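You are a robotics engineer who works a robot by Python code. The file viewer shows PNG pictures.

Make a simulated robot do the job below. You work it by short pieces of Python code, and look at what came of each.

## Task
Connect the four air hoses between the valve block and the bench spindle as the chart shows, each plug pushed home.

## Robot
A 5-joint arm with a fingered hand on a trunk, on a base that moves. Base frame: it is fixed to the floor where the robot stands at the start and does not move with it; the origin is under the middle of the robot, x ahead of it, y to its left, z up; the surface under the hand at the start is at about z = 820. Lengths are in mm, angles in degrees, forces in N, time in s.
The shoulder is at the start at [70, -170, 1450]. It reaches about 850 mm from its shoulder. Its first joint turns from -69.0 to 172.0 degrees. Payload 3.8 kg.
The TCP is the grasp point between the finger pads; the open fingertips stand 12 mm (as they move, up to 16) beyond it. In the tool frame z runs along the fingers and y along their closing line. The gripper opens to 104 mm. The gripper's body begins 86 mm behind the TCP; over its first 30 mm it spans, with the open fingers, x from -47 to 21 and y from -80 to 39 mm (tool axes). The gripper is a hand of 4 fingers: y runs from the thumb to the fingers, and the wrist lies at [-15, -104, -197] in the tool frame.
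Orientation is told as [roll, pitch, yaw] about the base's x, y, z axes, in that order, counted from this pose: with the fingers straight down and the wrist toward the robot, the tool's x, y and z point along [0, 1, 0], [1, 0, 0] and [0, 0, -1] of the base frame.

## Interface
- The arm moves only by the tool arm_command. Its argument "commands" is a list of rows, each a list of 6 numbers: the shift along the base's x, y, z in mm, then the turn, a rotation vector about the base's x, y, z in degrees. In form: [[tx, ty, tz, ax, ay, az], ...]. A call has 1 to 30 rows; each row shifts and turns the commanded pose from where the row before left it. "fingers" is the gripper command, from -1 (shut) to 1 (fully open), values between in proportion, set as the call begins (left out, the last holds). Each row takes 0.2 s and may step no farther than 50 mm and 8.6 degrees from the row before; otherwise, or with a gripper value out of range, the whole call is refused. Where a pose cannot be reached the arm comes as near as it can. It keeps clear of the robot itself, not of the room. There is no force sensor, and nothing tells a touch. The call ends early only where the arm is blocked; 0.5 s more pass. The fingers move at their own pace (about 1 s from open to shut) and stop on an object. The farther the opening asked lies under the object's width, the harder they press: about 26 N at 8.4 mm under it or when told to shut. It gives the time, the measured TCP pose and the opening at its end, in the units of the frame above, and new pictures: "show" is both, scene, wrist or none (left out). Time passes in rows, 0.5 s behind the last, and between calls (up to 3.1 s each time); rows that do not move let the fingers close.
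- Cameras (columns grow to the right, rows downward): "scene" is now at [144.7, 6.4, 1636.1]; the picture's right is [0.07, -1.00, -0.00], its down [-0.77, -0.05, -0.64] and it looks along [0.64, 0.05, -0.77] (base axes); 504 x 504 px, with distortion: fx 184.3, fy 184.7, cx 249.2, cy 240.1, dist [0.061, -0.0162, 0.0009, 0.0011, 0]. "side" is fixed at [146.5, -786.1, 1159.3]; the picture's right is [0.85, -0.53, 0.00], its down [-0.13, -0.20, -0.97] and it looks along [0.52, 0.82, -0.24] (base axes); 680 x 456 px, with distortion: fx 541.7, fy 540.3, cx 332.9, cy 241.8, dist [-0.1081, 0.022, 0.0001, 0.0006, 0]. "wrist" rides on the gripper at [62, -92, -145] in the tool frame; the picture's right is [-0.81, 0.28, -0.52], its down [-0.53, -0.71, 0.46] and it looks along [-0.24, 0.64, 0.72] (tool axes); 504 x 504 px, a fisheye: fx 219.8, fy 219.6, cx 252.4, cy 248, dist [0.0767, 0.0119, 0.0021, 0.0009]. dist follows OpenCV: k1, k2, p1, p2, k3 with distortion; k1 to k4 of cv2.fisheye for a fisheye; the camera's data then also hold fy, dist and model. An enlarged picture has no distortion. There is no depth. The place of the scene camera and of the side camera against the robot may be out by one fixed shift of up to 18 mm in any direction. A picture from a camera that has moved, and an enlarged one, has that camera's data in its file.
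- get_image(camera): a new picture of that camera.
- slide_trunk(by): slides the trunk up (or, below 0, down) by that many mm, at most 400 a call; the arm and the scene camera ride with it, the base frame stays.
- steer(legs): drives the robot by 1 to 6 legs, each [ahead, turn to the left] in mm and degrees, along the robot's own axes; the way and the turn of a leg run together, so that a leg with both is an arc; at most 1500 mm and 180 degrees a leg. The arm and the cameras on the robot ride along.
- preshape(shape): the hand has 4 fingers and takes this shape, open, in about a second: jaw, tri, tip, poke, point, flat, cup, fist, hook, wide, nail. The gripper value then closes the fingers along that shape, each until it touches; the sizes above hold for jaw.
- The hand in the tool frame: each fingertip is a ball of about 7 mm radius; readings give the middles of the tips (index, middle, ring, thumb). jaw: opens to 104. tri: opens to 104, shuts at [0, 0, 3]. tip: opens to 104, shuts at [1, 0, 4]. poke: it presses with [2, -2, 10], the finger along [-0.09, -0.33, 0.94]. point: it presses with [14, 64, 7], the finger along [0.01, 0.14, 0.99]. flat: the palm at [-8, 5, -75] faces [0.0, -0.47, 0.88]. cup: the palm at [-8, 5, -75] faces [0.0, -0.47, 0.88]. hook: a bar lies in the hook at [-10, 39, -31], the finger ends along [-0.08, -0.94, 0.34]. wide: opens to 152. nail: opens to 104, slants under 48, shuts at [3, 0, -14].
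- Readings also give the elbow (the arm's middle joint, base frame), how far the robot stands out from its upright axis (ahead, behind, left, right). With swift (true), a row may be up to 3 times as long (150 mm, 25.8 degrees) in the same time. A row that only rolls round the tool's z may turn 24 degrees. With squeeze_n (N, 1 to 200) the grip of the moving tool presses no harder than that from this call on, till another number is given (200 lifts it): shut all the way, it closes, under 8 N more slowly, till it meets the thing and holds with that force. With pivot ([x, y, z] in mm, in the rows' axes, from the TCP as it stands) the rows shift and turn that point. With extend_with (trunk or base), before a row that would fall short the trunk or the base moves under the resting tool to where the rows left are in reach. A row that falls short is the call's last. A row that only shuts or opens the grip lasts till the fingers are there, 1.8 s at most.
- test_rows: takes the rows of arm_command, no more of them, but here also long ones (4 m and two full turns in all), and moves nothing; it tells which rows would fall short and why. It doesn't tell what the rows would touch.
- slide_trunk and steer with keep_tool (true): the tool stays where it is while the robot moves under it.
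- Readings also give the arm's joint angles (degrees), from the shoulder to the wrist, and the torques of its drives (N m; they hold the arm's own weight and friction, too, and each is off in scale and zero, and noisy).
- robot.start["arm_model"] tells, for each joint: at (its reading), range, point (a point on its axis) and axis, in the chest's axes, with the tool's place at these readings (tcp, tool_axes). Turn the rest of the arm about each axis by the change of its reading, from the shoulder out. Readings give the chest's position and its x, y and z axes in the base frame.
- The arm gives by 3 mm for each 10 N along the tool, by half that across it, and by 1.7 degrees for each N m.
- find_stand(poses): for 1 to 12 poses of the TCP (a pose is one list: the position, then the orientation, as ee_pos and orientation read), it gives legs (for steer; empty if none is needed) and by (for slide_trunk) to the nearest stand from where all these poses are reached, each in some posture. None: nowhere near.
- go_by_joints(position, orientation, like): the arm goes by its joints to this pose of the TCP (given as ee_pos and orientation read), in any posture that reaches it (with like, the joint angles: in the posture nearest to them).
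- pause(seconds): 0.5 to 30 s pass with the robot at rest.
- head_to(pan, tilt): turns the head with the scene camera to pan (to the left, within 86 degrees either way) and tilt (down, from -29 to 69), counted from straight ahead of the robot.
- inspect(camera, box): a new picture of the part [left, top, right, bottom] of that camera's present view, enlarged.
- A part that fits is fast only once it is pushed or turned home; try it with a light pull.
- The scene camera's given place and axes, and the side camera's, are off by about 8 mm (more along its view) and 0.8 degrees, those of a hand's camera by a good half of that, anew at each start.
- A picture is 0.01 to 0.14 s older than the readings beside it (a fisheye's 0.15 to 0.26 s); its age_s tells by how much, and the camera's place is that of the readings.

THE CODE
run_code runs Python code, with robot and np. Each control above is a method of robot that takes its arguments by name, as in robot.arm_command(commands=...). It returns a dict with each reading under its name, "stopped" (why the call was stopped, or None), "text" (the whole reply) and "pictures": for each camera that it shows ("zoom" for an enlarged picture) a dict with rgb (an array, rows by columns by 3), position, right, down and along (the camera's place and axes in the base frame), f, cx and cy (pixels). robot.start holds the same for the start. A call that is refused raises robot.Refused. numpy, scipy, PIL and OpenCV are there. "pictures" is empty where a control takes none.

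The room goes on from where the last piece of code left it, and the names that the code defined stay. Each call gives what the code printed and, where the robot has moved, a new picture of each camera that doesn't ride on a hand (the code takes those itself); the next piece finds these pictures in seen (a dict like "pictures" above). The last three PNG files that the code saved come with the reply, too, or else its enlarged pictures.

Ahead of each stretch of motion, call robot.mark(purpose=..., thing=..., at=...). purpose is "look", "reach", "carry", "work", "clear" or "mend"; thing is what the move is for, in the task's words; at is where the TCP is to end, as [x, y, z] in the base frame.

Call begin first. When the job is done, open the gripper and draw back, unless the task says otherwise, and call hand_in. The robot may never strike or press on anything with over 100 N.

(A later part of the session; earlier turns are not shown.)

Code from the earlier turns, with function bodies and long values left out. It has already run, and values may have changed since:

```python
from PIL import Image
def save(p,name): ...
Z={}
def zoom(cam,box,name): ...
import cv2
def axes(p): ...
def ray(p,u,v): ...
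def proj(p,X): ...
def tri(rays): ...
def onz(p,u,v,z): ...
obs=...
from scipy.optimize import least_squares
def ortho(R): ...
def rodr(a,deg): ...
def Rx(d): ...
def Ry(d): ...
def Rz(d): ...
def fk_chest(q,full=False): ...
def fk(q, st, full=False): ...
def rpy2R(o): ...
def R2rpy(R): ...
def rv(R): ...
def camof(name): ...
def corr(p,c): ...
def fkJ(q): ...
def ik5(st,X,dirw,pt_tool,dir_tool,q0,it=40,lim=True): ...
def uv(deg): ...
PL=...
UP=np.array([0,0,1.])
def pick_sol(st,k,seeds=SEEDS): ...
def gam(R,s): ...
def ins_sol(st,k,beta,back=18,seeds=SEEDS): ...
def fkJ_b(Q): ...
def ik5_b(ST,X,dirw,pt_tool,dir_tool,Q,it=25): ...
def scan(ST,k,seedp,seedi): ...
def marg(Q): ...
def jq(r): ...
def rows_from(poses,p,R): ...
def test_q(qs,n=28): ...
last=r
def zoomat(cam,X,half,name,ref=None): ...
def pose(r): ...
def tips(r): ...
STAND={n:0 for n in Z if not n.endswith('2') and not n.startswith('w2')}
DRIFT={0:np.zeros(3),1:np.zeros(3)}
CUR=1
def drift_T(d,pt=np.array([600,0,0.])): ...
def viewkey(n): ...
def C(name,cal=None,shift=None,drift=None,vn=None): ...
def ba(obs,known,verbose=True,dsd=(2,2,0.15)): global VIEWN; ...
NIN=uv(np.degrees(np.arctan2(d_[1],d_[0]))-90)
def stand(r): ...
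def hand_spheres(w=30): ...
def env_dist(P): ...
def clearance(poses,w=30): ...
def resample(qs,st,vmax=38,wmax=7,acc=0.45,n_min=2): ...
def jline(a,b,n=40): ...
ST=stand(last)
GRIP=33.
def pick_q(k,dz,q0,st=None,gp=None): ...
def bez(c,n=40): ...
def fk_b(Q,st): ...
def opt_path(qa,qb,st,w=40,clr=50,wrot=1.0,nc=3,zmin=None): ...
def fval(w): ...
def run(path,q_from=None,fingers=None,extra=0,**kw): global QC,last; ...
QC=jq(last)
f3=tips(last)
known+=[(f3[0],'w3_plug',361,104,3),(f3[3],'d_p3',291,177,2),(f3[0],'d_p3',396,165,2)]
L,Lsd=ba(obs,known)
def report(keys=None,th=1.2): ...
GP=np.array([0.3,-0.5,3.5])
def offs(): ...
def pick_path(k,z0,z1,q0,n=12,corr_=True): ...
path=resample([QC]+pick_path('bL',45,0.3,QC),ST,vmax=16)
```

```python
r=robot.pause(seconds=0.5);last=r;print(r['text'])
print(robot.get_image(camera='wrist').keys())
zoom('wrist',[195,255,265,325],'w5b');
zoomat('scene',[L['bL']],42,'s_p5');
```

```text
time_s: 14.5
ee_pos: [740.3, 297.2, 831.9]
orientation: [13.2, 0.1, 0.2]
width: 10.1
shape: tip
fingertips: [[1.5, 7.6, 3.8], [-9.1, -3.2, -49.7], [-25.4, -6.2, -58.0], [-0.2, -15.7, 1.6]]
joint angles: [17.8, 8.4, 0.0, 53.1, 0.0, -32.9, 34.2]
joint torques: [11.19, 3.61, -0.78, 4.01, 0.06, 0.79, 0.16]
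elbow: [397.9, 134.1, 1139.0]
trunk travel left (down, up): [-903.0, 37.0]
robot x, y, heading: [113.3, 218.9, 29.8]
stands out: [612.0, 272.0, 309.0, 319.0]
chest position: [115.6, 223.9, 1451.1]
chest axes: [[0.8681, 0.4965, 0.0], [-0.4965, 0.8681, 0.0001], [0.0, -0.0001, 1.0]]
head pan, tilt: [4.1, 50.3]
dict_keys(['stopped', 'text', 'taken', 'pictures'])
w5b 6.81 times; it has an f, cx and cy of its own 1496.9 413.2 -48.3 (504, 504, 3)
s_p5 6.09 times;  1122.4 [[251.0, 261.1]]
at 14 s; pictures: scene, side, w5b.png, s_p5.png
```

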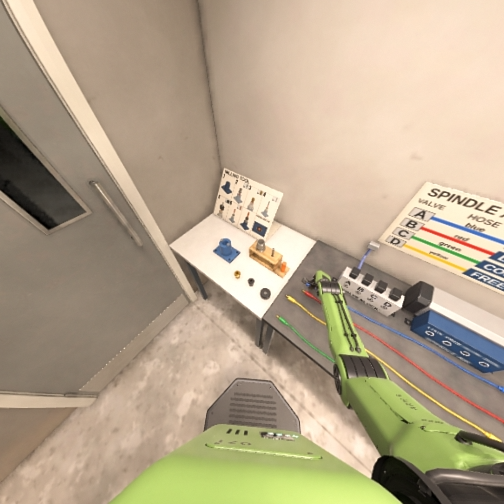

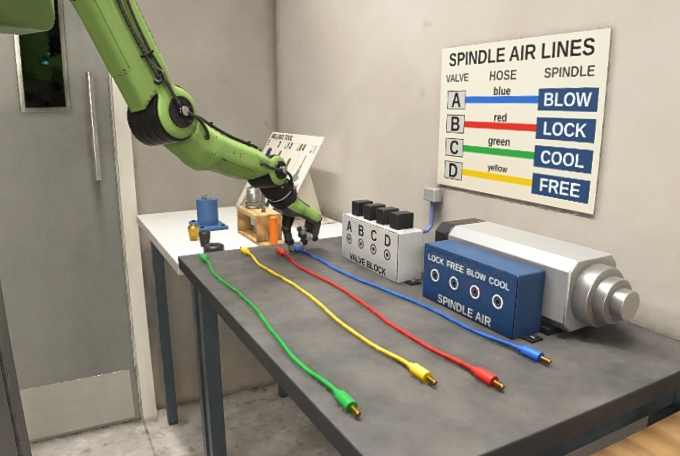

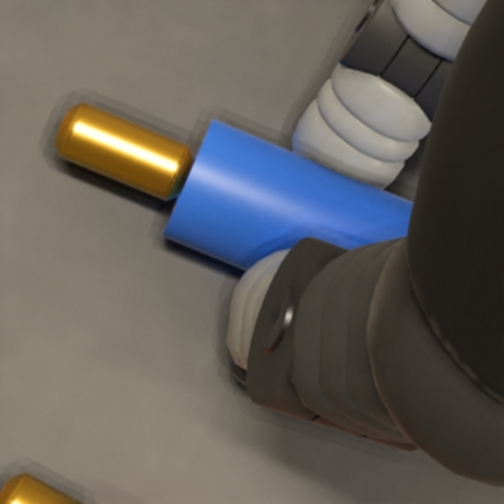

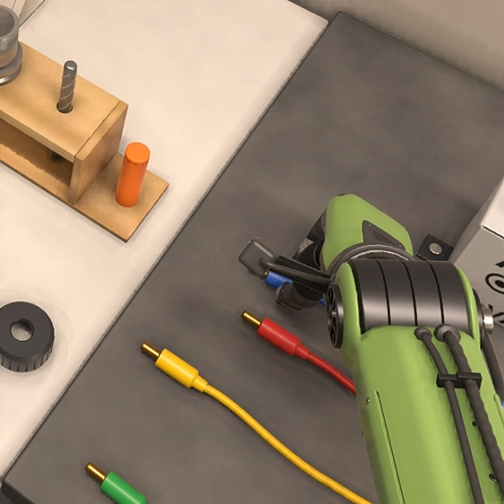

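```python
zoomat('side',[L['bL']],56,'d_p5b');
im=Image.fromarray(Z['d_p5b']['rgb']).crop((270,150,490,300)).resize((880,600),Image.BICUBIC);im.save('a.png')
c=C('w4_plug')
def line_plane(c,a,b):
    o,d1=ray(c,*a);_,d2=ray(c,*b);n=np.cross(d1,d2);return o,n/np.linalg.norm(n)
for nm,(a,b) in dict(top=((234,138),(378,203)),bot=((195,228),(328,286)),pt=((135,123),(210,155)),pb=((122,165),(192,195))).items():
    o,n=line_plane(c,a,b);X=onz(c,*(np.array(a)+b)/2,828.2);print(nm,X,(np.array([740.1,305,828.2])-o)@n)
print(onz(c,114,141,828.2),onz(c,213,182,828.2))
```

```text
d_p5b 6.03 times;  3267.6 [[339.3, 227.1]]
top [747.4 302.6 828.2] 6.190559016279016
bot [730.3 304.  828.2] -8.745714553327367
pt [742.6 324.  828.2] 2.508606537912539
pb [735.  323.2 828.2] -4.257432534468399
[738.  331.8 828.2] [738.6 315.4 828.2]
at 14 s; pictures: d_p5b.png, a.png
```

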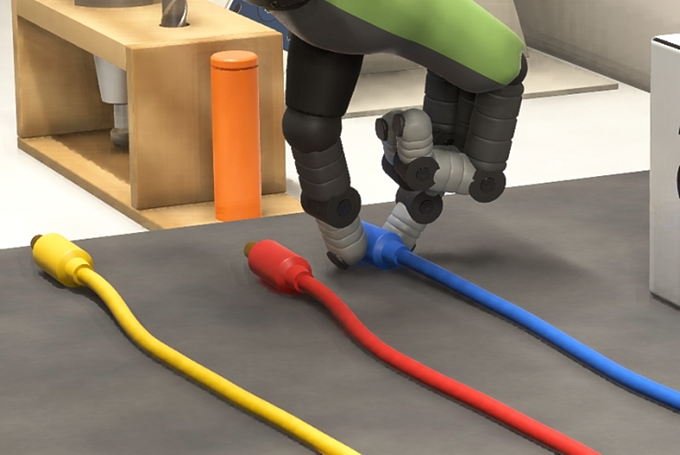

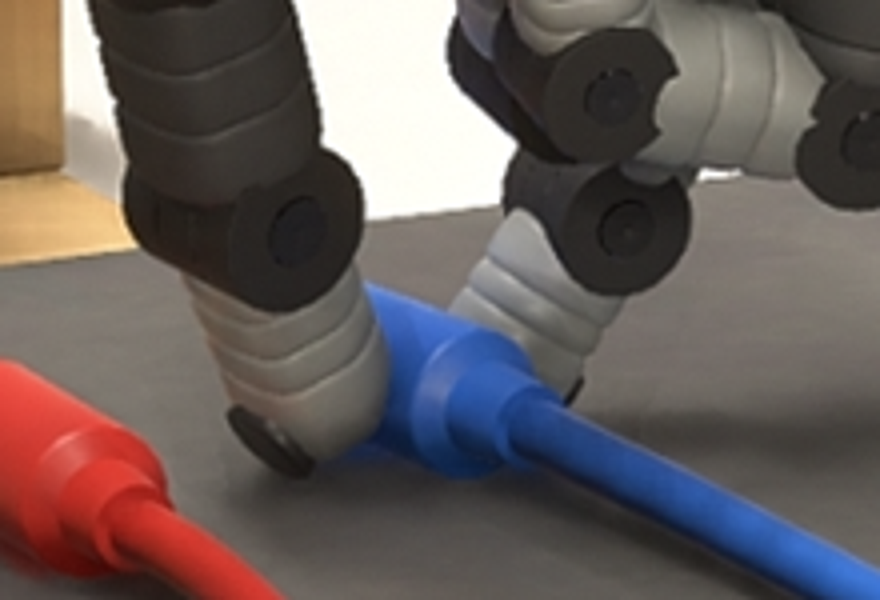

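```python
from scipy.ndimage import map_coordinates, gaussian_filter
DIM=dict(rb=7.5,rp=3.4,lp=16.,lb=30.)
def score_img(rgb,kind):
    f=rgb.astype(float);R,G,B=f[...,0],f[...,1],f[...,2];S=R+G+B+60
    s={'pin':(0.6*R+0.4*G-B)/S,'y':(0.5*R+0.5*G-B)/S,'b':(B-0.8*R-0.2*G)/S,'r':(R-G)/S,'g':(G-R)/S}[kind]
    return gaussian_filter(s,0.7)
def contour(cam,F,a,dim,body_len=10,part=('pin','body','front','tip')):
    """F: centre of the body's front face, a: axis. returns 3D points, outward 3D offsets, kinds"""
    o=cam['position'];v=F-o;vp=v-(v@a)*a;D=np.linalg.norm(vp);e1=-vp/D;e2=np.cross(a,e1);P=[];N=[];K=[]
    for r,ts,kind,nm in ((dim['rp'],np.linspace(4,dim['lp']-2.5,8),'pin','pin'),(dim['rb'],-np.linspace(1,body_len,10),'body','body')):
        c=r/D
        for sg in (1,-1):
            n=c*e1+sg*np.sqrt(1-c*c)*e2
            for t in ts: P.append(F+t*a+r*n);N.append(n);K.append(kind if nm in part else None)
    behind=1. if v@a>0 else -1.
    for ph in np.radians([-70,-55,-40,-25,-10,10,25,40,55,70]):
        n=behind*np.cos(ph)*e1+np.sin(ph)*e2
        P.append(F+dim['rb']*n);N.append(a);K.append('body' if 'front' in part else None)
    for ph in np.radians([-40,-20,0,20,40]):
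        n=behind*np.cos(ph)*e1+np.sin(ph)*e2
        # rounded end: outline of a torus with 1.3 mm edge radius
        vv=v+dim['lp']*a;vv/=np.linalg.norm(vv);m=a*(-(n@vv))+n*(a@vv);m/=np.linalg.norm(m)
        if m@a<0:m=-m
        P.append(F+(dim['lp']-1.3)*a+(dim['rp']-1.3)*n+1.3*m);N.append(a);K.append('pin' if 'tip' in part else None)
    return np.array(P),np.array(N),K
def find_edges(name,col,F,a,dim,rng_mm,**kw):
    cam=C(name);P,N,K=contour(cam,F,a,dim,**kw);uvp=proj(cam,P);n2=proj(cam,P+0.5*N)-uvp;n2/=np.linalg.norm(n2,axis=1)[:,None]
    ax=proj(cam,[F,F+a]);ax=ax[1]-ax[0];ax/=np.linalg.norm(ax)
    n2[:36]-=np.outer(n2[:36]@ax,ax);n2/=np.linalg.norm(n2,axis=1)[:,None]
    sc=cam['f']/((F-cam['position'])@cam['along']);S={'pin':score_img(Z[name]['rgb'],'pin'),'body':score_img(Z[name]['rgb'],col)}
    ts=np.arange(-rng_mm*sc,rng_mm*sc+.01,0.25);out=[]
    for i,k in enumerate(K):
        if k is None: continue
        pts=uvp[i]+ts[:,None]*n2[i]
        if pts.min()<1 or pts[:,0].max()>S[k].shape[1]-2 or pts[:,1].max()>S[k].shape[0]-2: continue
        s=map_coordinates(S[k],pts[:,::-1].T,order=1);g=-np.gradient(s)*4;j=g.argmax()
        if g[j]<0.012 or j<2 or j>len(ts)-3: continue
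        lo,hi=max(0,j-8),min(len(ts),j+9);w=np.maximum(g[lo:hi]-0.4*g[j],0);t=(w@ts[lo:hi])/w.sum()
        out.append((i,*(uvp[i]+t*n2[i]),*n2[i]))
    return np.array(out).reshape(-1,5),sc
def fit_plug(views,col,F,a,dim=None,prior=(3,6),free_dim=False,zfix=None,rngs=(3,1.5,1.0,0.8),show='a.png',extra=None,wv=None):
    """views: {name: kwargs}"""
    dim=dict(dim or DIM);F0=np.array(F,float);a0=np.array(a,float)/np.linalg.norm(a);b1=np.cross(a0,UP);b1/=np.linalg.norm(b1);b2=np.cross(a0,b1)
    x=np.r_[np.zeros(5),dim['rb'],dim['rp'],dim['lp']];d0=x[5:].copy();cams={n:C(n) for n in views}
    def un(x):
        a=a0+np.radians(x[3])*b1+np.radians(x[4])*b2;return F0+x[:3],a/np.linalg.norm(a),dict(dim,rb=x[5],rp=x[6],lp=x[7])
    for rg in rngs:
        E={n:find_edges(n,col,*un(x),rg,**kw) for n,kw in views.items()}
        def res(x,split=False):
            F,a,d=un(x);r=[]
            for n,kw in views.items():
                e,sc=E[n]
                if len(e)==0: r.append(np.zeros(0));continue
                P,_,_=contour(cams[n],F,a,d,**kw);u=proj(cams[n],P[e[:,0].astype(int)]);r.append(((u-e[:,1:3])*e[:,3:5]).sum(1)/0.7*(wv or {}).get(n,1))
            if split: return r
            pr=[x[:3]/prior[0],x[3:5]/prior[1],(x[5:]-d0)/(1 if free_dim else 1e-3)]
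            if zfix is not None: pr.append([(F[2]-zfix)/0.05,a[2]/0.002])
            if extra is not None: pr.append(extra(F,a))
            r=np.concatenate(r);r=np.sign(r)*np.sqrt(2.25*np.log1p(r*r/2.25)) if rg<2 else np.sign(r)*np.sqrt(2*(np.sqrt(1+r*r)-1))
            return np.concatenate([r,*pr])
        s=least_squares(res,x);x=s.x
    F,a,d=un(x);sd=np.sqrt(np.diag(np.linalg.inv(s.jac.T@s.jac)))
    print('fit F',np.round(F,2).tolist(),'yaw %.1f pitch %.1f'%(np.degrees(np.arctan2(a[1],a[0])),np.degrees(np.arcsin(a[2]))),'sd',np.round(sd[:5],2).tolist(),{n:(len(r),round(float(np.median(np.abs(r))*.7),2) if len(r) else None) for n,r in zip(views,res(x,True))},np.round(x[5:],2).tolist() if free_dim else '')
    if show:
        tiles=[]
        for n,kw in views.items():
            cam=cams[n];sc=E[n][1];c=proj(cam,F+2*a)[0];h=26*sc;k=500/(2*h)
            M=np.array([[k,0,250-k*c[0]],[0,k,250-k*c[1]]]);im=cv2.warpAffine(Z[n]['rgb'],M,(500,500),flags=cv2.INTER_CUBIC)
            P,_,K=contour(cam,F,a,d,**kw)
            for u,kk in zip(proj(cam,P),K):
                if kk: cv2.circle(im,tuple(np.round((M@[*u,1])*8).astype(int).tolist()),12,(255,0,255),-1,cv2.LINE_AA,3)
            for e in E[n][0]: cv2.circle(im,tuple(np.round((M@[*e[1:3],1])*8).astype(int).tolist()),8,(0,255,255),-1,cv2.LINE_AA,3)
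            tiles.append(im)
        Image.fromarray(np.hstack(tiles)).save(show)
    return F,a,d
F,a,d=fit_plug({'w4_plug':dict(body_len=20)},'b',[738.6,315.4,827.7],uv(90),free_dim=True,zfix=827.7,show='a.png')
F,a,d=fit_plug({'w3_plug':dict(body_len=12),'d_p3':dict(body_len=26,part=('body','front'))},'b',[740,315,827.7],uv(90),free_dim=True,show='b.png')
F,a,d=fit_plug({'d_plugR2':dict(body_len=26),'w0_plugs':dict(body_len=26),'s_plugR':dict(body_len=26)},'b',L['bR']-16*uv(-90.8),uv(-90.8),free_dim=True,show='c.png')
```

```text
fit F [739.24, 315.94, 827.7] yaw 89.8 pitch -0.0 sd [0.04, 0.05, 0.05, 0.13, 0.11] {'w4_plug': (51, 0.13)} [7.25, 3.24, 15.65]
fit F [739.77, 315.24, 828.48] yaw 97.0 pitch 4.5 sd [0.09, 0.11, 0.19, 0.43, 0.77] {'w3_plug': (48, 1.1), 'd_p3': (24, 0.27)} [7.38, 1.41, 15.76]
fit F [735.27, -381.89, 827.78] yaw -89.9 pitch -0.4 sd [0.1, 0.09, 0.07, 0.5, 0.33] {'d_plugR2': (49, 0.13), 'w0_plugs': (24, 0.05), 's_plugR': (47, 0.06)} [7.36, 3.28, 15.63]
at 14 s; pictures: a.png, b.png, c.png
```

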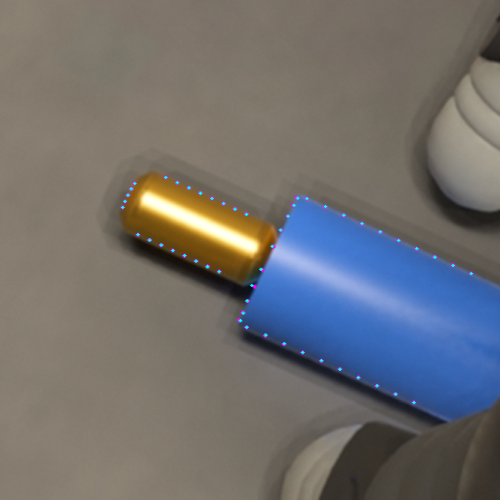

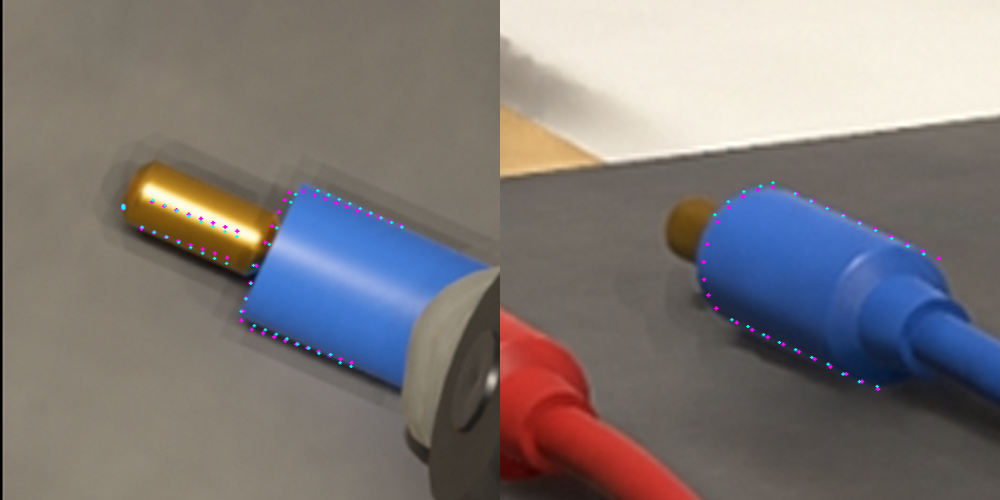

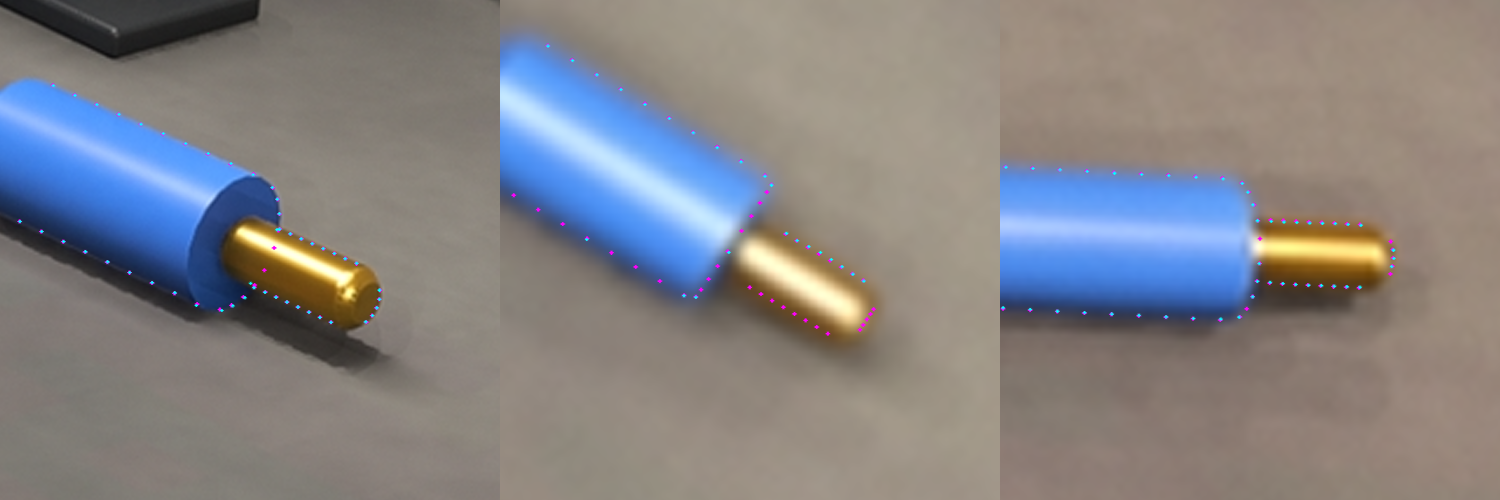

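```python
DIM=dict(rb=7.3,rp=3.27,lp=15.65,lb=30.)
_fe_score=score_img
def find_edges(name,col,F,a,dim,rng_mm,**kw):
    cam=C(name);P,N,K=contour(cam,F,a,dim,**kw);uvp=proj(cam,P);n2=proj(cam,P+0.5*N)-uvp;n2/=np.linalg.norm(n2,axis=1)[:,None]
    ax=proj(cam,[F,F+a]);ax=ax[1]-ax[0];ax/=np.linalg.norm(ax)
    n2[:36]-=np.outer(n2[:36]@ax,ax);n2/=np.linalg.norm(n2,axis=1)[:,None]
    sc=cam['f']/((F-cam['position'])@cam['along']);ks=int(3.6*sc)|1;ker=cv2.getStructuringElement(cv2.MORPH_ELLIPSE,(ks,ks))
    S={k:cv2.morphologyEx(score_img(Z[name]['rgb'],c).astype(np.float32),cv2.MORPH_CLOSE,ker) for k,c in (('pin','pin'),('body',col))}
    ts=np.arange(-rng_mm*sc,rng_mm*sc+.01,0.25);out=[]
    for i,k in enumerate(K):
        if k is None: continue
        pts=uvp[i]+ts[:,None]*n2[i]
        if pts.min()<1 or pts[:,0].max()>S[k].shape[1]-2 or pts[:,1].max()>S[k].shape[0]-2: continue
        s=map_coordinates(S[k],pts[:,::-1].T,order=1);g=-np.gradient(s)*4;j=g.argmax()
        if g[j]<0.012 or j<2 or j>len(ts)-3: continue
        lo,hi=max(0,j-8),min(len(ts),j+9);w=np.maximum(g[lo:hi]-0.4*g[j],0);t=(w@ts[lo:hi])/w.sum()
        out.append((i,*(uvp[i]+t*n2[i]),*n2[i]))
    return np.array(out).reshape(-1,5),sc
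F,a,d=fit_plug({'w5b':dict(body_len=10),'d_p5b':dict(body_len=26,part=('body',))},'b',[738.6,315.4,827.7],uv(90),show='a.png')
F,a,d=fit_plug({'w5b':dict(body_len=10)},'b',F,a,zfix=827.7,show=None)
def to_tool(F,a):
    p,R=pose(last);return R.T@(F-p),R.T@a
FT,AT=to_tool(F,a);print(FT,AT.round(3).tolist())
```

```text
fit F [736.78, 315.77, 828.33] yaw 91.6 pitch -0.7 sd [0.09, 0.04, 0.16, 0.0, 0.24] {'w5b': (51, 0.36), 'd_p5b': (13, 0.21)} 
fit F [737.17, 315.65, 827.7] yaw 92.4 pitch -0.0 sd [0.03, 0.04, 0.05, 0.14, 0.11] {'w5b': (51, 0.42)} 
[17.  -3.1  8.3] [0.973, -0.038, 0.228]
at 14 s; pictures: a.png
```

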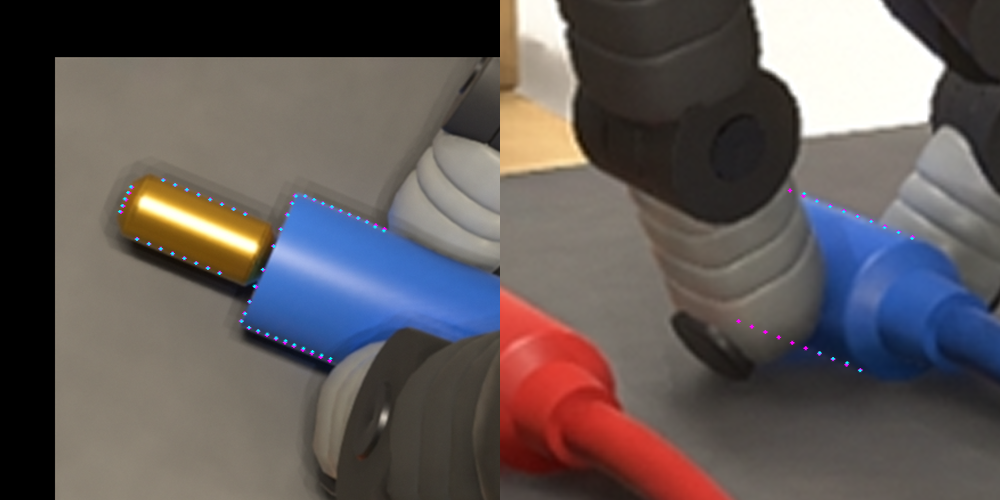

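```python
def smooth(t): t=np.clip(t,0,1);return t*t*(3-2*t)
def plug_now(r=None):
    p,R=pose(r or last);return p+R@FT,R@AT
def carry_path(port,gap=10,lift=70,back=35,n=50,t0=0.15,t1=0.92,up=15):
    p,R=fk(QC,ST);G=FT-18*AT;G0=p+R@G;a0=R@AT;dp,dR=offs()
    G3=L[port]-(16+gap+18)*NIN-dp
    Ps=bez([G0,G0+lift*UP,G3-back*NIN+up*UP,G3],n);y0=np.degrees(np.arctan2(a0[1],a0[0]));y1=np.degrees(np.arctan2(NIN[1],NIN[0]));out=[QC];q=QC
    for i in range(1,n+1):
        s=smooth((i/n-t0)/(t1-t0));a=uv(y0+(y1-y0)*s)+UP*a0[2]*(1-s);a/=np.linalg.norm(a)
        q,e=ik5(ST,Ps[i],a,G,AT,q);assert e<0.05,(i,e,q);out.append(q)
    return out
def show_path(path,s=1):
    for q in path:
        p,R=fk(q,ST);a=R@AT;y=R[:,1];print(q,p+R@FT,'yaw %.0f roll %.0f'%(np.degrees(np.arctan2(a[1],a[0])),np.degrees(np.arcsin(-y[2]))))
    ps=[fk(q,ST) for q in path];print(clearance(ps,12),'pin',{k:round(float(v.min()),1) for k,v in env_dist([p+R@(FT+16*AT) for p,R in ps]).items() if v.min()<50})
    print(robot.test_rows(commands=rows_from(ps,*fk(QC,ST))[:30])['text'].split('\n')[0])
path=resample(carry_path('A'),ST,vmax=20,wmax=6.5);show_path(path)
```

```text
[ 17.1   8.5  55.3 -34.1  34.6] [738.7 316.1 834. ] yaw 92 roll -0
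[ 14.9   9.1  61.  -36.8  34.9] [738.1 312.2 848.2] yaw 92 roll -1
[ 13.2  10.2  66.6 -41.7  37.4] [737.5 301.6 862.6] yaw 90 roll -0
[ 14.2  10.9  67.8 -48.4  42. ] [738.2 293.4 868.7] yaw 85 roll 4
[ 15.2  11.5  68.1 -53.8  47. ] [739.2 286.2 872.5] yaw 80 roll 8
[ 16.1  12.   68.  -58.2  52.3] [740.4 279.1 875.3] yaw 74 roll 11
[ 16.8  12.6  67.9 -61.8  57.8] [741.8 272.  877.4] yaw 69 roll 14
[ 17.2  13.1  67.9 -64.9  63.6] [743.2 264.8 879. ] yaw 62 roll 16
[ 17.4  13.5  67.9 -67.5  69.6] [744.7 257.4 880.3] yaw 56 roll 18
[ 17.6  14.   68.  -69.8  75.6] [746.1 249.9 881.2] yaw 50 roll 19
[ 17.6  14.4  68.1 -71.9  81.7] [747.6 242.3 881.8] yaw 44 roll 21
[ 17.6  14.8  68.1 -73.8  87.9] [749.1 234.5 882.1] yaw 37 roll 22
[ 17.5  15.1  68.1 -75.5  94.1] [750.5 226.5 882.2] yaw 31 roll 23
[ 17.6  15.4  68.  -77.  100.3] [752.  218.4 882. ] yaw 24 roll 23
[ 17.6  15.7  67.7 -78.4 106.5] [753.5 210.  881.5] yaw 18 roll 24
[ 17.9  15.9  67.1 -79.7 112.6] [755.2 201.4 880.8] yaw 12 roll 25
[ 18.3  16.1  66.1 -80.7 118.7] [757.3 192.3 879.5] yaw 5 roll 25
[ 19.1  16.4  64.4 -81.3 124.6] [760.7 182.2 877.3] yaw -1 roll 25
[ 20.8  16.9  60.5 -80.1 127.2] [768.8 172.5 872.8] yaw -5 roll 25
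[ 21.9  17.   58.1 -78.8 126.8] [773.9 171.  870.5] yaw -5 roll 25
{'valve': (26.2, 4, 13), 'sol': (29.2, 9, 15), 'table': (7.2, 0, 0)} pin {'valve': 8.6, 'sol': 31.7, 'table': 14.1}
every row is in reach
at 14 s; pictures: scene, side
```

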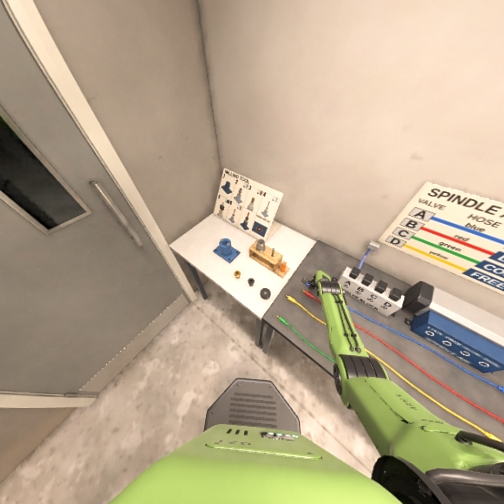

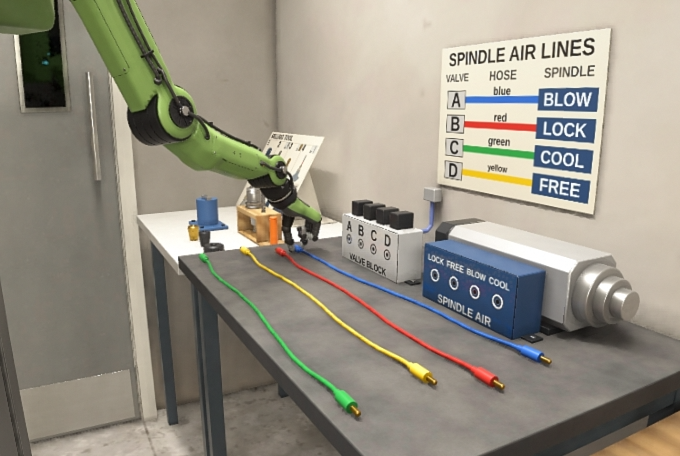

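```python
robot.mark(purpose='carry',thing='blue hose plug to valve port A',at=fk(path[-1],ST)[0].round(0).tolist())
r=run(path)
F,a=plug_now();print(F,a)
zoomat('side',[F],56,'d_p6');zoomat('wrist',[F+10*a],42,'w6');zoomat('scene',[F],42,'s_p6');
```

```text
t 19.1 stopped None ee [754.6, 165.7, 872.4] [12.2, 24.9, -97.0] w 0.2 meas-cmd [-0.5 -2.9 -0.9] [-0.05, 0.0, -0.02] dq [ 0.1  0.1 -0.2  0.1 -0.1] chest [115.5, 223.8, 1451.1]
  tips [3.4, -5.5, 1.0] [-8.0, 2.1, 0.0] torq [12.7  6.8  3.3  0.4  0.1]
{"joints allow a turn about the tool's z of": [0.0, 0.0]}
[773.4 168.1 869.6] [ 1.  -0.1  0. ]
d_p6 6.05 times;  3275.5 [[337.3, 227.9]]
w6 5.64 times;  1238.6 [[263.0, 245.0]]
s_p6 6.12 times;  1127.1 [[251.0, 258.9]]
at 23 s; pictures: scene, side, d_p6.png, w6.png, s_p6.png
```

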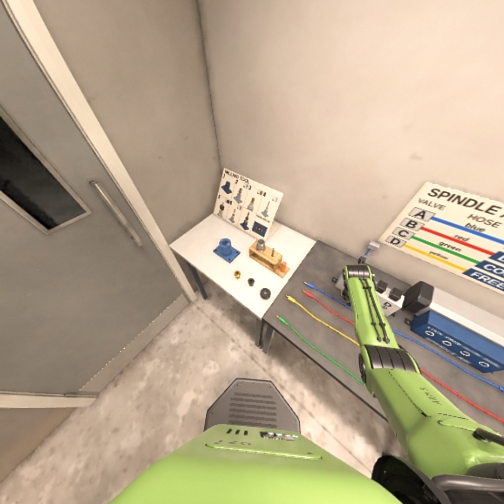

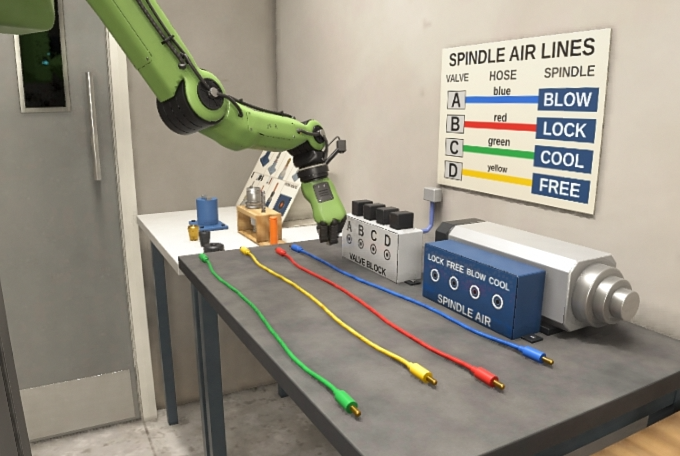

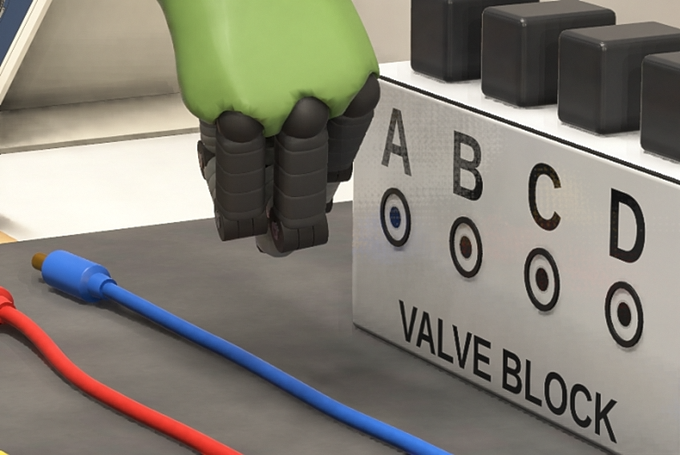

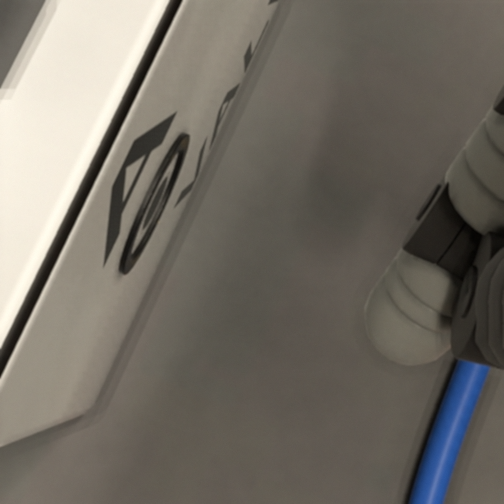

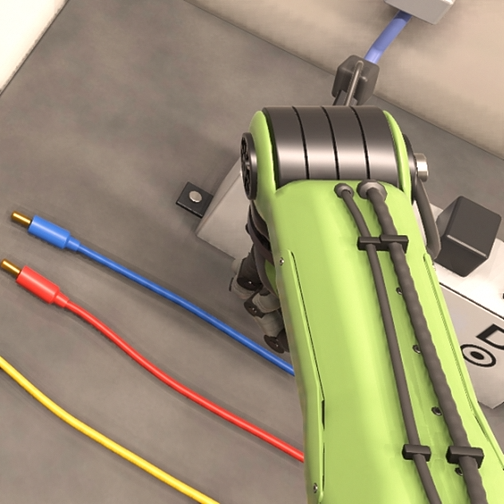

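```python
print(proj(C('w6'),L['A']),proj(C('d_p6'),[L[k] for k in 'ABCD']))
zoomat('scene',[L['bL'],L['yL']],42,'s_p6b')
F,a,d=fit_plug({'d_p6':dict(body_len=26,part=('body','front')),'s_p6b':dict(body_len=26)},'b',[736,314,827.8],uv(90),show='a.png')
Fb6,ab6=F,a
w=robot.get_image(camera='wrist')['pictures']['wrist']; Z['w_full6']=w; save(w,'c.png')
zoomat('wrist',[L['B'],L['D']],60,'w6b')
```

```text
[[159.2 218.4]] [[395.1 217.1]
 [465.9 247. ]
 [542.2 279.2]
 [624.7 314.1]]
s_p6b 6.08 times;  1121.2 [[304.4, 219.8], [195.9, 303.6]]
fit F [737.77, 313.34, 828.21] yaw 92.3 pitch 0.6 sd [0.12, 0.15, 0.14, 0.76, 0.66] {'d_p6': (30, 0.13), 's_p6b': (50, 0.03)} 
w6b 3.65 times;  802.8 [[187.7, 431.7], [337.3, 108.3]]
at 29 s; pictures: a.png, c.png, w6b.png
```

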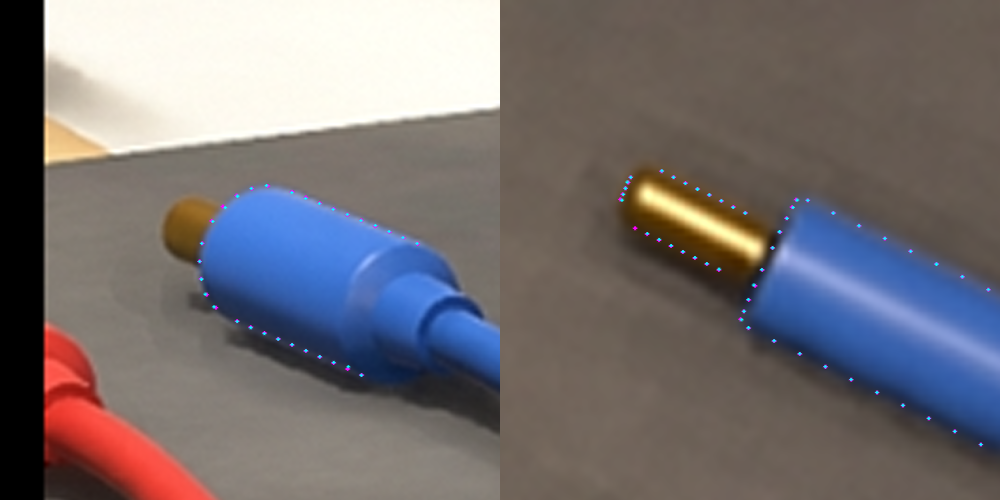

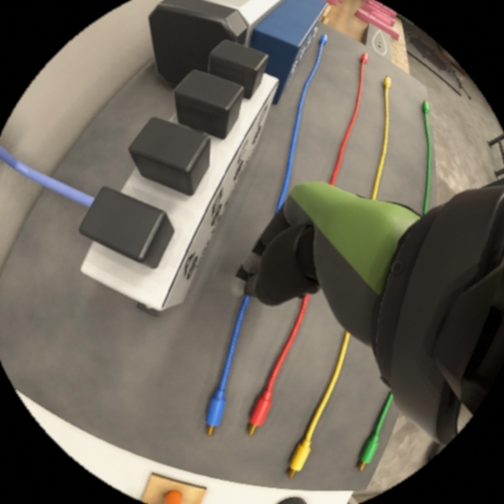

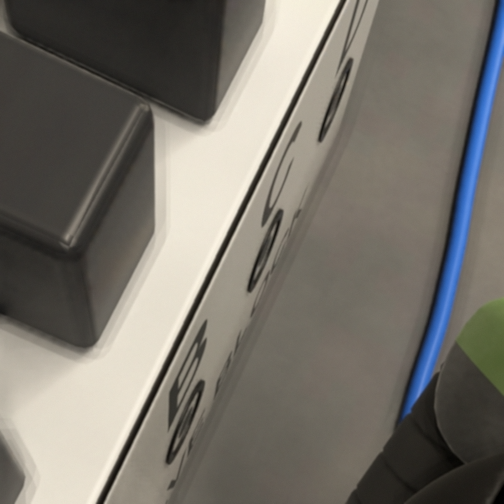

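```python
zoom('wrist',[195,385,315,490],'w6c');zoom('wrist',[310,25,440,125],'w6d');
print(proj(C('w6c'),[Fb6+15.65*ab6,L['rL'],L['yL']]),proj(C('w6d'),[L[k] for k in ('bR','rR','yR','gR')]))
Image.fromarray(Z['w6']['rgb']).crop((96,123,216,283)).resize((480,640),Image.BICUBIC).save('a.png')
```

```text
w6c 2.44 times; it has an f, cx and cy of its own 537.2 242.1 -372.3 (504, 504, 3)
w6d 1.24 times; it has an f, cx and cy of its own 271.8 -79.2 582.8 (504, 504, 3)
[[111.8 201. ]
 [237.1 186.8]
 [370.5 407.4]] [[ 44.1 225.7]
 [111.5 257.5]
 [144.4 302. ]
 [213.6 335.4]]
at 31 s; pictures: w6c.png, w6d.png, a.png
```

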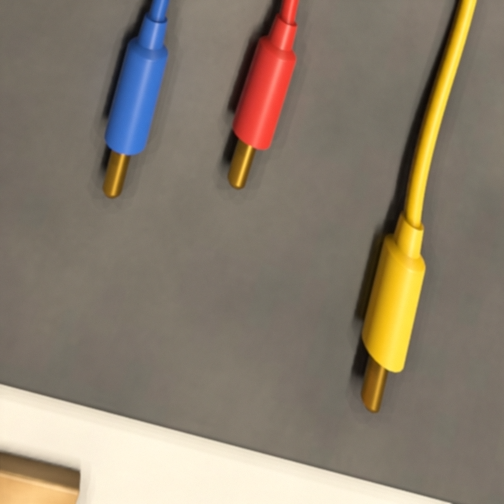

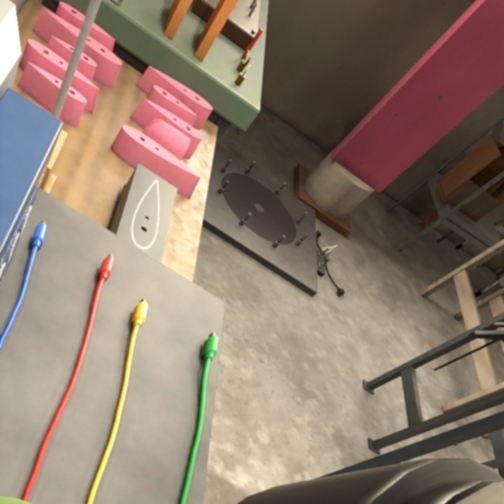

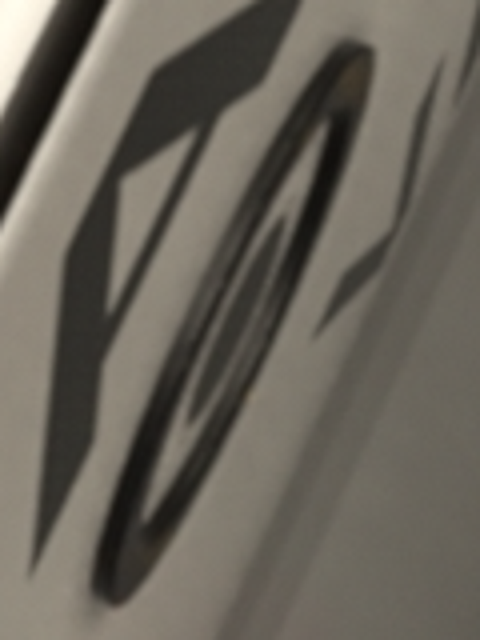

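```python
obs['A']+=[('w6',155,203,1.0)];obs['B']+=[('w6b',185.5,421,1.5)];obs['C']+=[('w6b',264,251,1.5)];obs['D']+=[('w6b',335,99,1.5)]
obs['yL']+=[('w6c',371,408,2.5)]
obs['bL6']=[('w6c',111.5,196,2),('s_p6b',304,220,1.5)]
obs['rL6']=[('w6c',236.5,187,2),('s_p6',2.5,263,1.5)]
obs['rR']+=[('w6d',110.5,254.5,1.5)];obs['yR']+=[('w6d',143,299,1.5)];obs['gR']+=[('w6d',214,333,1.5)]
L,Lsd=ba(obs,known);report(th=1.5)
for Xk,n,u,v,s in known:
    R,t=drift_T(DRIFT[STAND.get(n,CUR)]);print(n,proj(C(n),R@Xk+t)[0]-[u,v],end='; ')
print()
for v,kw in (({'w4_plug':dict(body_len=20),'d_p4':dict(body_len=26,part=('body',))},[739,315.5,827.8]),({'w3_plug':dict(body_len=12),'d_p3':dict(body_len=26,part=('body','front'))},[739,315.5,827.8]),({'w6c':dict(body_len=26),'d_p6':dict(body_len=26,part=('body','front')),'s_p6b':dict(body_len=26)},Fb6)):
    F,a,d=fit_plug(v,'b',kw,uv(90),show='a.png')
```

```text
scene [-3.53, -4.99, 3.13, 0.46, -0.22, 0.51] [2.7 4.2 4.6 0.1 0.1 0.1]
side [5.36, 8.59, 10.38, -0.24, 0.19, -0.0] [2.3 1.  1.6 0.  0.1 0.1]
wrist [8.03, 3.61, 2.5, -0.28, -0.01, -0.27] [0.5 0.4 0.5 0.1 0.1 0.1]
shift [ 6.6 -1.6  2. ] drift {0: [1.17, 2.65, 0.02], 1: [0.0, 0.0, 0.0]} rms 0.5120918848021662 max 2.372555060440883
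A [798.4 167.2 870.6] [0.3 0.3 0.5] []
B [794.6 117.7 870.6] [0.3 0.3 0.5] []
C [790.8  68.1 870.6] [0.4 0.4 0.5] []
D [786.9  18.6 870.6] [0.5 0.4 0.5] []
LOCK [ 774.5 -130.3  870.6] [0.7 0.6 0.5] []
FREE [ 770.6 -180.   870.6] [0.8 0.6 0.5] []
BLOW [ 766.6 -229.6  870.6] [0.9 0.7 0.5] []
COOL [ 762.6 -279.3  870.6] [1.  0.8 0.5] []
gR [ 455.4 -361.2  828.4] [1.3 1.2 0.8] [('w0_plugs', [-1.4, 1.6])]
yR [ 572.3 -354.5  828.4] [1.3 1.2 0.8] []
rR [ 631.7 -407.4  828.4] [1.4 1.1 0.8] []
bR [ 735.7 -397.7  828.6] [1.7 1.2 0.8] []
gL [528.2 362.3 828.6] [0.9 1.1 0.8] [('d_plugL', [1.6, 0.5])]
yL [629.9 370.7 828.5] [0.6 0.7 0.8] [('s_plugL2', [-1.0, -1.7]), ('w6c', [-0.5, -1.6])]
rL [695.1 317.1 828.2] [0.6 0.7 0.8] []
bL [740.  330.  828.2] [0.6 0.6 0.8] [('w3_plug', [1.6, 2.3])]
v_tl [802.8 200.7 919.4] [1.  1.1 1.2] []
v_br [784.5 -17.  822.9] [2.  2.1 1.5] []
s_tr [ 761.1 -312.8  918.9] [1.7 1.2 1.1] [('s_spin', [1.7, -2.1])]
s_tl [780.4 -96.  917.3] [1.6 1.4 1.2] [('s_spin', [4.0, -0.8]), ('d_spin', [0.2, 2.6]), ('w0_spin', [-1.4, -3.1])]
s_bl [779.4 -96.5 821.5] [2.  1.9 1.5] []
scr1 [812.1 -31.6 827.1] [0.7 0.7 0.6] []
scr2 [ 787.8 -328.8  827.3] [1.2 0.8 0.7] []
scr3 [807.7 -84.9 828. ] [0.8 0.7 1.1] []
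scr4 [830.3 212.6 828.5] [2.  0.6 2.5] []
bL6 [737.3 328.1 828.1] [0.8 1.3 1.9] [('w6c', [-1.6, 1.0]), ('s_p6b', [0.9, 2.8])]
rL6 [694.6 317.5 828.7] [0.9 1.1 1.8] [('s_p6', [-0.8, -1.7])]
d_hand0 [1.  0.9]; d_hand0 [0.5 0.7]; d_hand0 [-1.9 -2.8]; d_hand0 [ 0.  -2.7]; s_hand0 [0.8 0.8]; s_hand0 [1.8 1.4]; w_hand0 [ 1.7 -7.1]; w_hand0 [ 1.1 -2. ]; d_hand2 [-1.7  3.1]; d_hand2 [ 0.3 -0.3]; s_hand2 [-4.4  2.8]; s_hand2 [0.5 0.1]; w3_plug [-4.  -1.8]; d_p3 [-2.8 -0.9]; d_p3 [-0.3 -0.7]; 
fit F [737.91, 314.85, 829.15] yaw 89.0 pitch -1.8 sd [0.08, 0.04, 0.13, 0.26, 0.39] {'w4_plug': (51, 0.64), 'd_p4': (20, 0.33)} 
fit F [740.43, 314.87, 828.44] yaw 89.3 pitch 0.4 sd [0.06, 0.05, 0.1, 0.19, 0.05] {'w3_plug': (51, 0.51), 'd_p3': (26, 0.36)} 
fit F [737.89, 311.43, 827.83] yaw 92.0 pitch -1.4 sd [0.04, 0.07, 0.09, 0.19, 0.29] {'w6c': (50, 0.41), 'd_p6': (26, 0.48), 's_p6b': (35, 0.21)}
at 31 s; pictures: a.png
```

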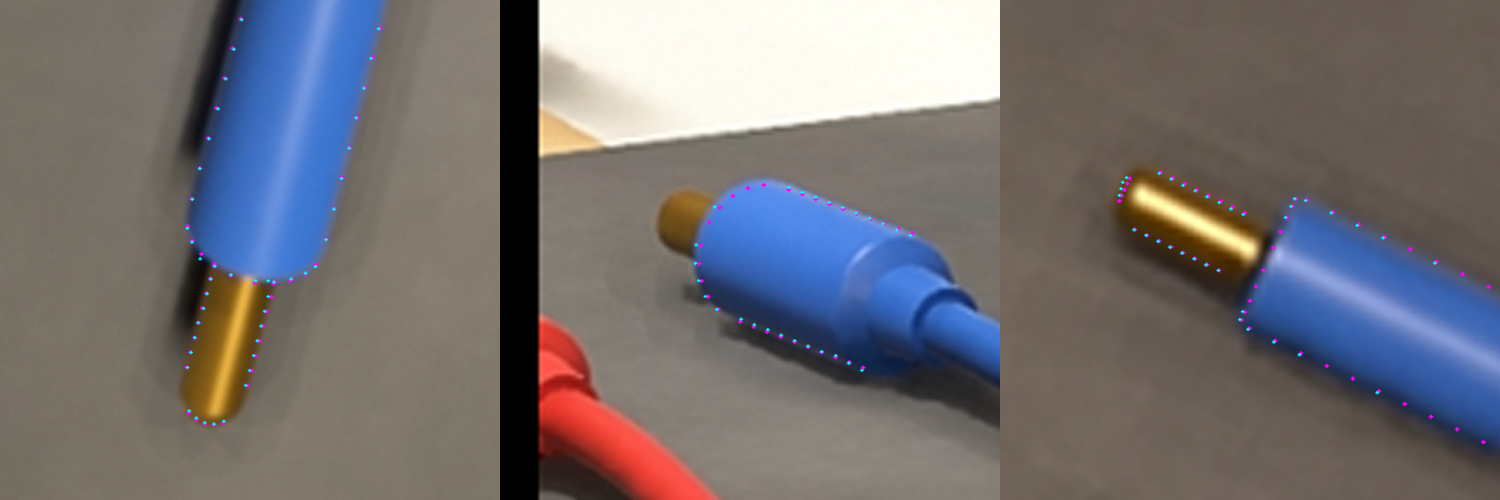

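```python
def set_plug(k,F,a): PL[k]=(np.r_[(F+15.65*a)[:2],828.0],float(np.degrees(np.arctan2(a[1],a[0]))))
set_plug('bL',np.array([737.9,311.9,828]),uv(92))
def pick_ik(k,dz,q0,dp=np.zeros(3),grip=None):
    tip,yaw=PL[k];s=1 if k[1]=='L' else -1
    q,e=ik5(ST,np.array(tip)-(grip or GRIP)*uv(yaw)+UP*dz-dp,uv(yaw-90*s),GP,np.array([0,1.,0]),q0);assert e<0.05,e;return q
def shift_ik(q,d,dir_tool=np.array([1.,0,0])):
    p,R=fk(q,ST);q2,e=ik5(ST,p+d,R@dir_tool,np.zeros(3),dir_tool,q);assert e<0.05,e;return q2
def reach_path(k,dz_end,seed,dp,retreat,h=22,hb=90):
    q1=pick_ik(k,h,seed,dp);qb=pick_ik(k,hb,q1,dp)
    d=list(bez([QC,shift_ik(QC,retreat),qb,q1],50));q=q1
    for z in np.linspace(h,dz_end,10)[1:]: q=pick_ik(k,z,q,dp);d.append(q)
    return d
def slow_end(path,steps=(0.55,0.85,1.0)):
    a,b=path[-2],path[-1];return np.array([*path[:-1],*[a+(b-a)*s for s in steps]])
dpb=np.array([-1.3,-0.4,-0.1])
path=slow_end(resample(reach_path('bL',-2.0,[18,8,53,-33,34],dpb,-30*NIN+25*UP),ST,vmax=28,wmax=7.5),(0.7,1.0))
for q in path: p,R=fk(q,ST);print(p+R@GP+dpb,R2rpy(R))
print(clearance([fk(q,ST) for q in path],28))
robot.mark(purpose='mend',thing='blue hose plug that slipped out of the pinch',at=fk(path[-1],ST)[0].round(0).tolist())
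r=run(path,fingers=fval(27));print(tips(last)[[0,3]])
zoomat('side',[L['bL']],56,'d_p7');zoom('wrist',[185,245,275,335],'w7');
```

```text
[750.7 172.4 874.4] [ 12.3  24.9 -95.8]
[745.7 182.6 879.5] [ 12.6  25.  -89.9]
[742.5 195.  882.9] [ 13.3  25.  -82.2]
[740.3 206.6 885.1] [ 14.1  24.6 -74.4]
[738.6 217.6 886.8] [ 15.   24.  -66.6]
[737.1 227.9 888. ] [ 15.8  22.9 -58.9]
[735.9 237.6 888.8] [ 16.6  21.5 -51.3]
[735.1 246.7 889.2] [ 17.1  19.6 -43.9]
[734.6 255.1 889. ] [ 17.4  17.4 -36.7]
[734.5 263.  888.4] [ 17.3  14.9 -29.7]
[734.9 270.4 887. ] [ 16.8  12.2 -22.8]
[735.8 277.3 884.6] [ 15.9   9.2 -16.2]
[737.1 283.9 880.6] [14.5  6.  -9.7]
[738.8 290.  873.3] [12.7  2.8 -3.4]
[738.9 294.6 853.3] [11.   0.   1.9]
[738.5 294.6 833.3] [11.3 -0.   2. ]
[738.5 294.6 828.2] [11.4 -0.   2. ]
[738.5 294.6 826. ] [11.5  0.   2. ]
{'valve': (29.2, 7, 4), 'sol': (35.1, 6, 4), 'table': (-1.5, 17, 0)}
t 35.9 stopped None ee [741.3, 294.3, 832.8] [11.5, -0.3, 2.2] w 27.1 meas-cmd [1.  0.3 3.3] [0.05, -0.3, 0.2] dq [ 0.1  0.   0.2 -0.1 -0.2] chest [114.6, 223.1, 1451.4]
  tips [0.1, 21.1, 3.6] [-1.2, -22.5, 2.9] torq [9.  2.1 1.7 0.4 0.1]
{"joints allow a turn about the tool's z of": [0.0, 0.0]}
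[[762.4 295.9 829.4]
 [718.9 292.8 829.6]]
d_p7 6.03 times;  3267.6 [[338.9, 227.3]]
w7 5.24 times; it has an f, cx and cy of its own 1152.1 378.8 15.9 (504, 504, 3)
at 36 s; pictures: scene, side, d_p7.png, w7.png
```

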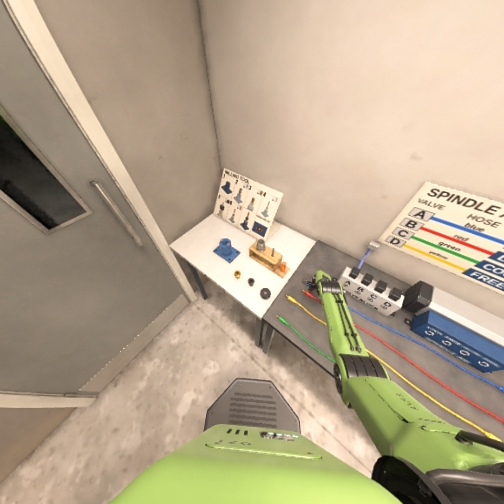

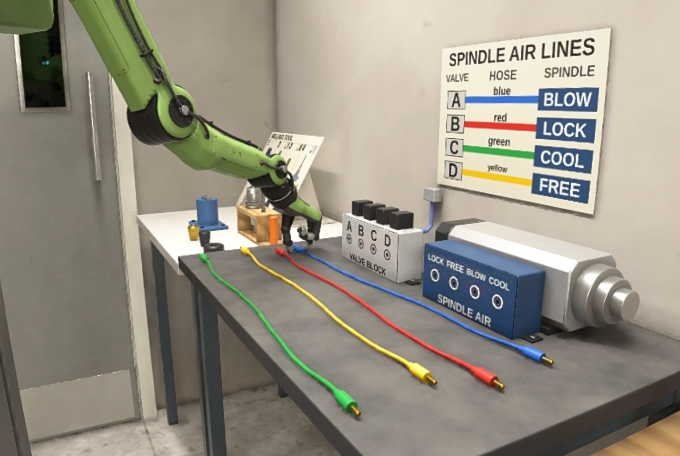

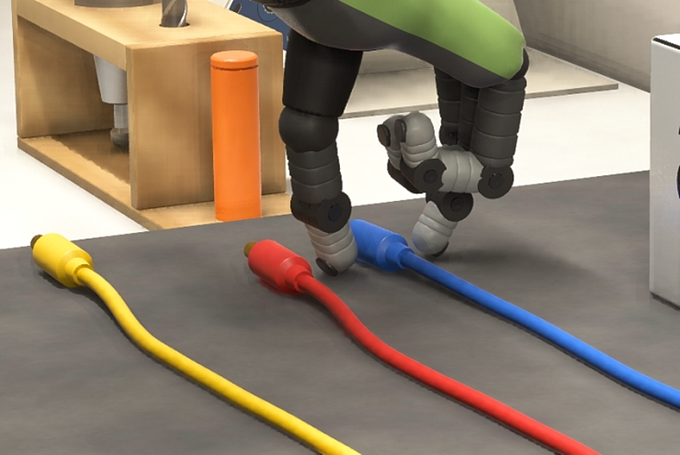

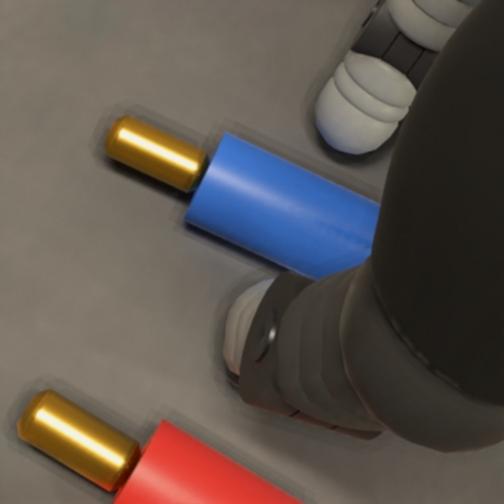

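```python
r=run([],fingers=-1,extra=6,squeeze_n=8);print(tips(last)[[0,3]],last['fingertips'])
zoomat('side',[L['bL']],56,'d_p8');zoom('wrist',[185,245,275,335],'w8');
Image.fromarray(Z['d_p8']['rgb']).crop((270,150,490,300)).resize((880,600),Image.BICUBIC).save('a.png')
```

```text
t 38.4 stopped None ee [739.4, 294.1, 832.8] [11.5, -0.3, 2.2] w 4.7 meas-cmd [-0.9  0.1  3.3] [0.05, -0.3, 0.2] dq [-0.   0.   0.4 -0.3 -0.1] chest [113.7, 223.2, 1450.2]
  tips [1.1, 8.9, 3.7] [-0.9, -17.0, 4.0] torq [9.2 3.9 1.5 0.6 0.1]
{"joints allow a turn about the tool's z of": [0.0, 0.0]}
[[748.2 296.3 829.4]
 [722.4 293.4 828.6]] [[1.1, 8.9, 3.7], [-9.0, -2.6, -58.5], [-24.8, -5.6, -64.9], [-0.9, -17.0, 4.0]]
d_p8 6.03 times;  3267.6 [[338.9, 227.3]]
w8 5.24 times; it has an f, cx and cy of its own 1152.1 378.8 15.9 (504, 504, 3)
at 38 s; pictures: scene, side, d_p8.png, w8.png, a.png
```

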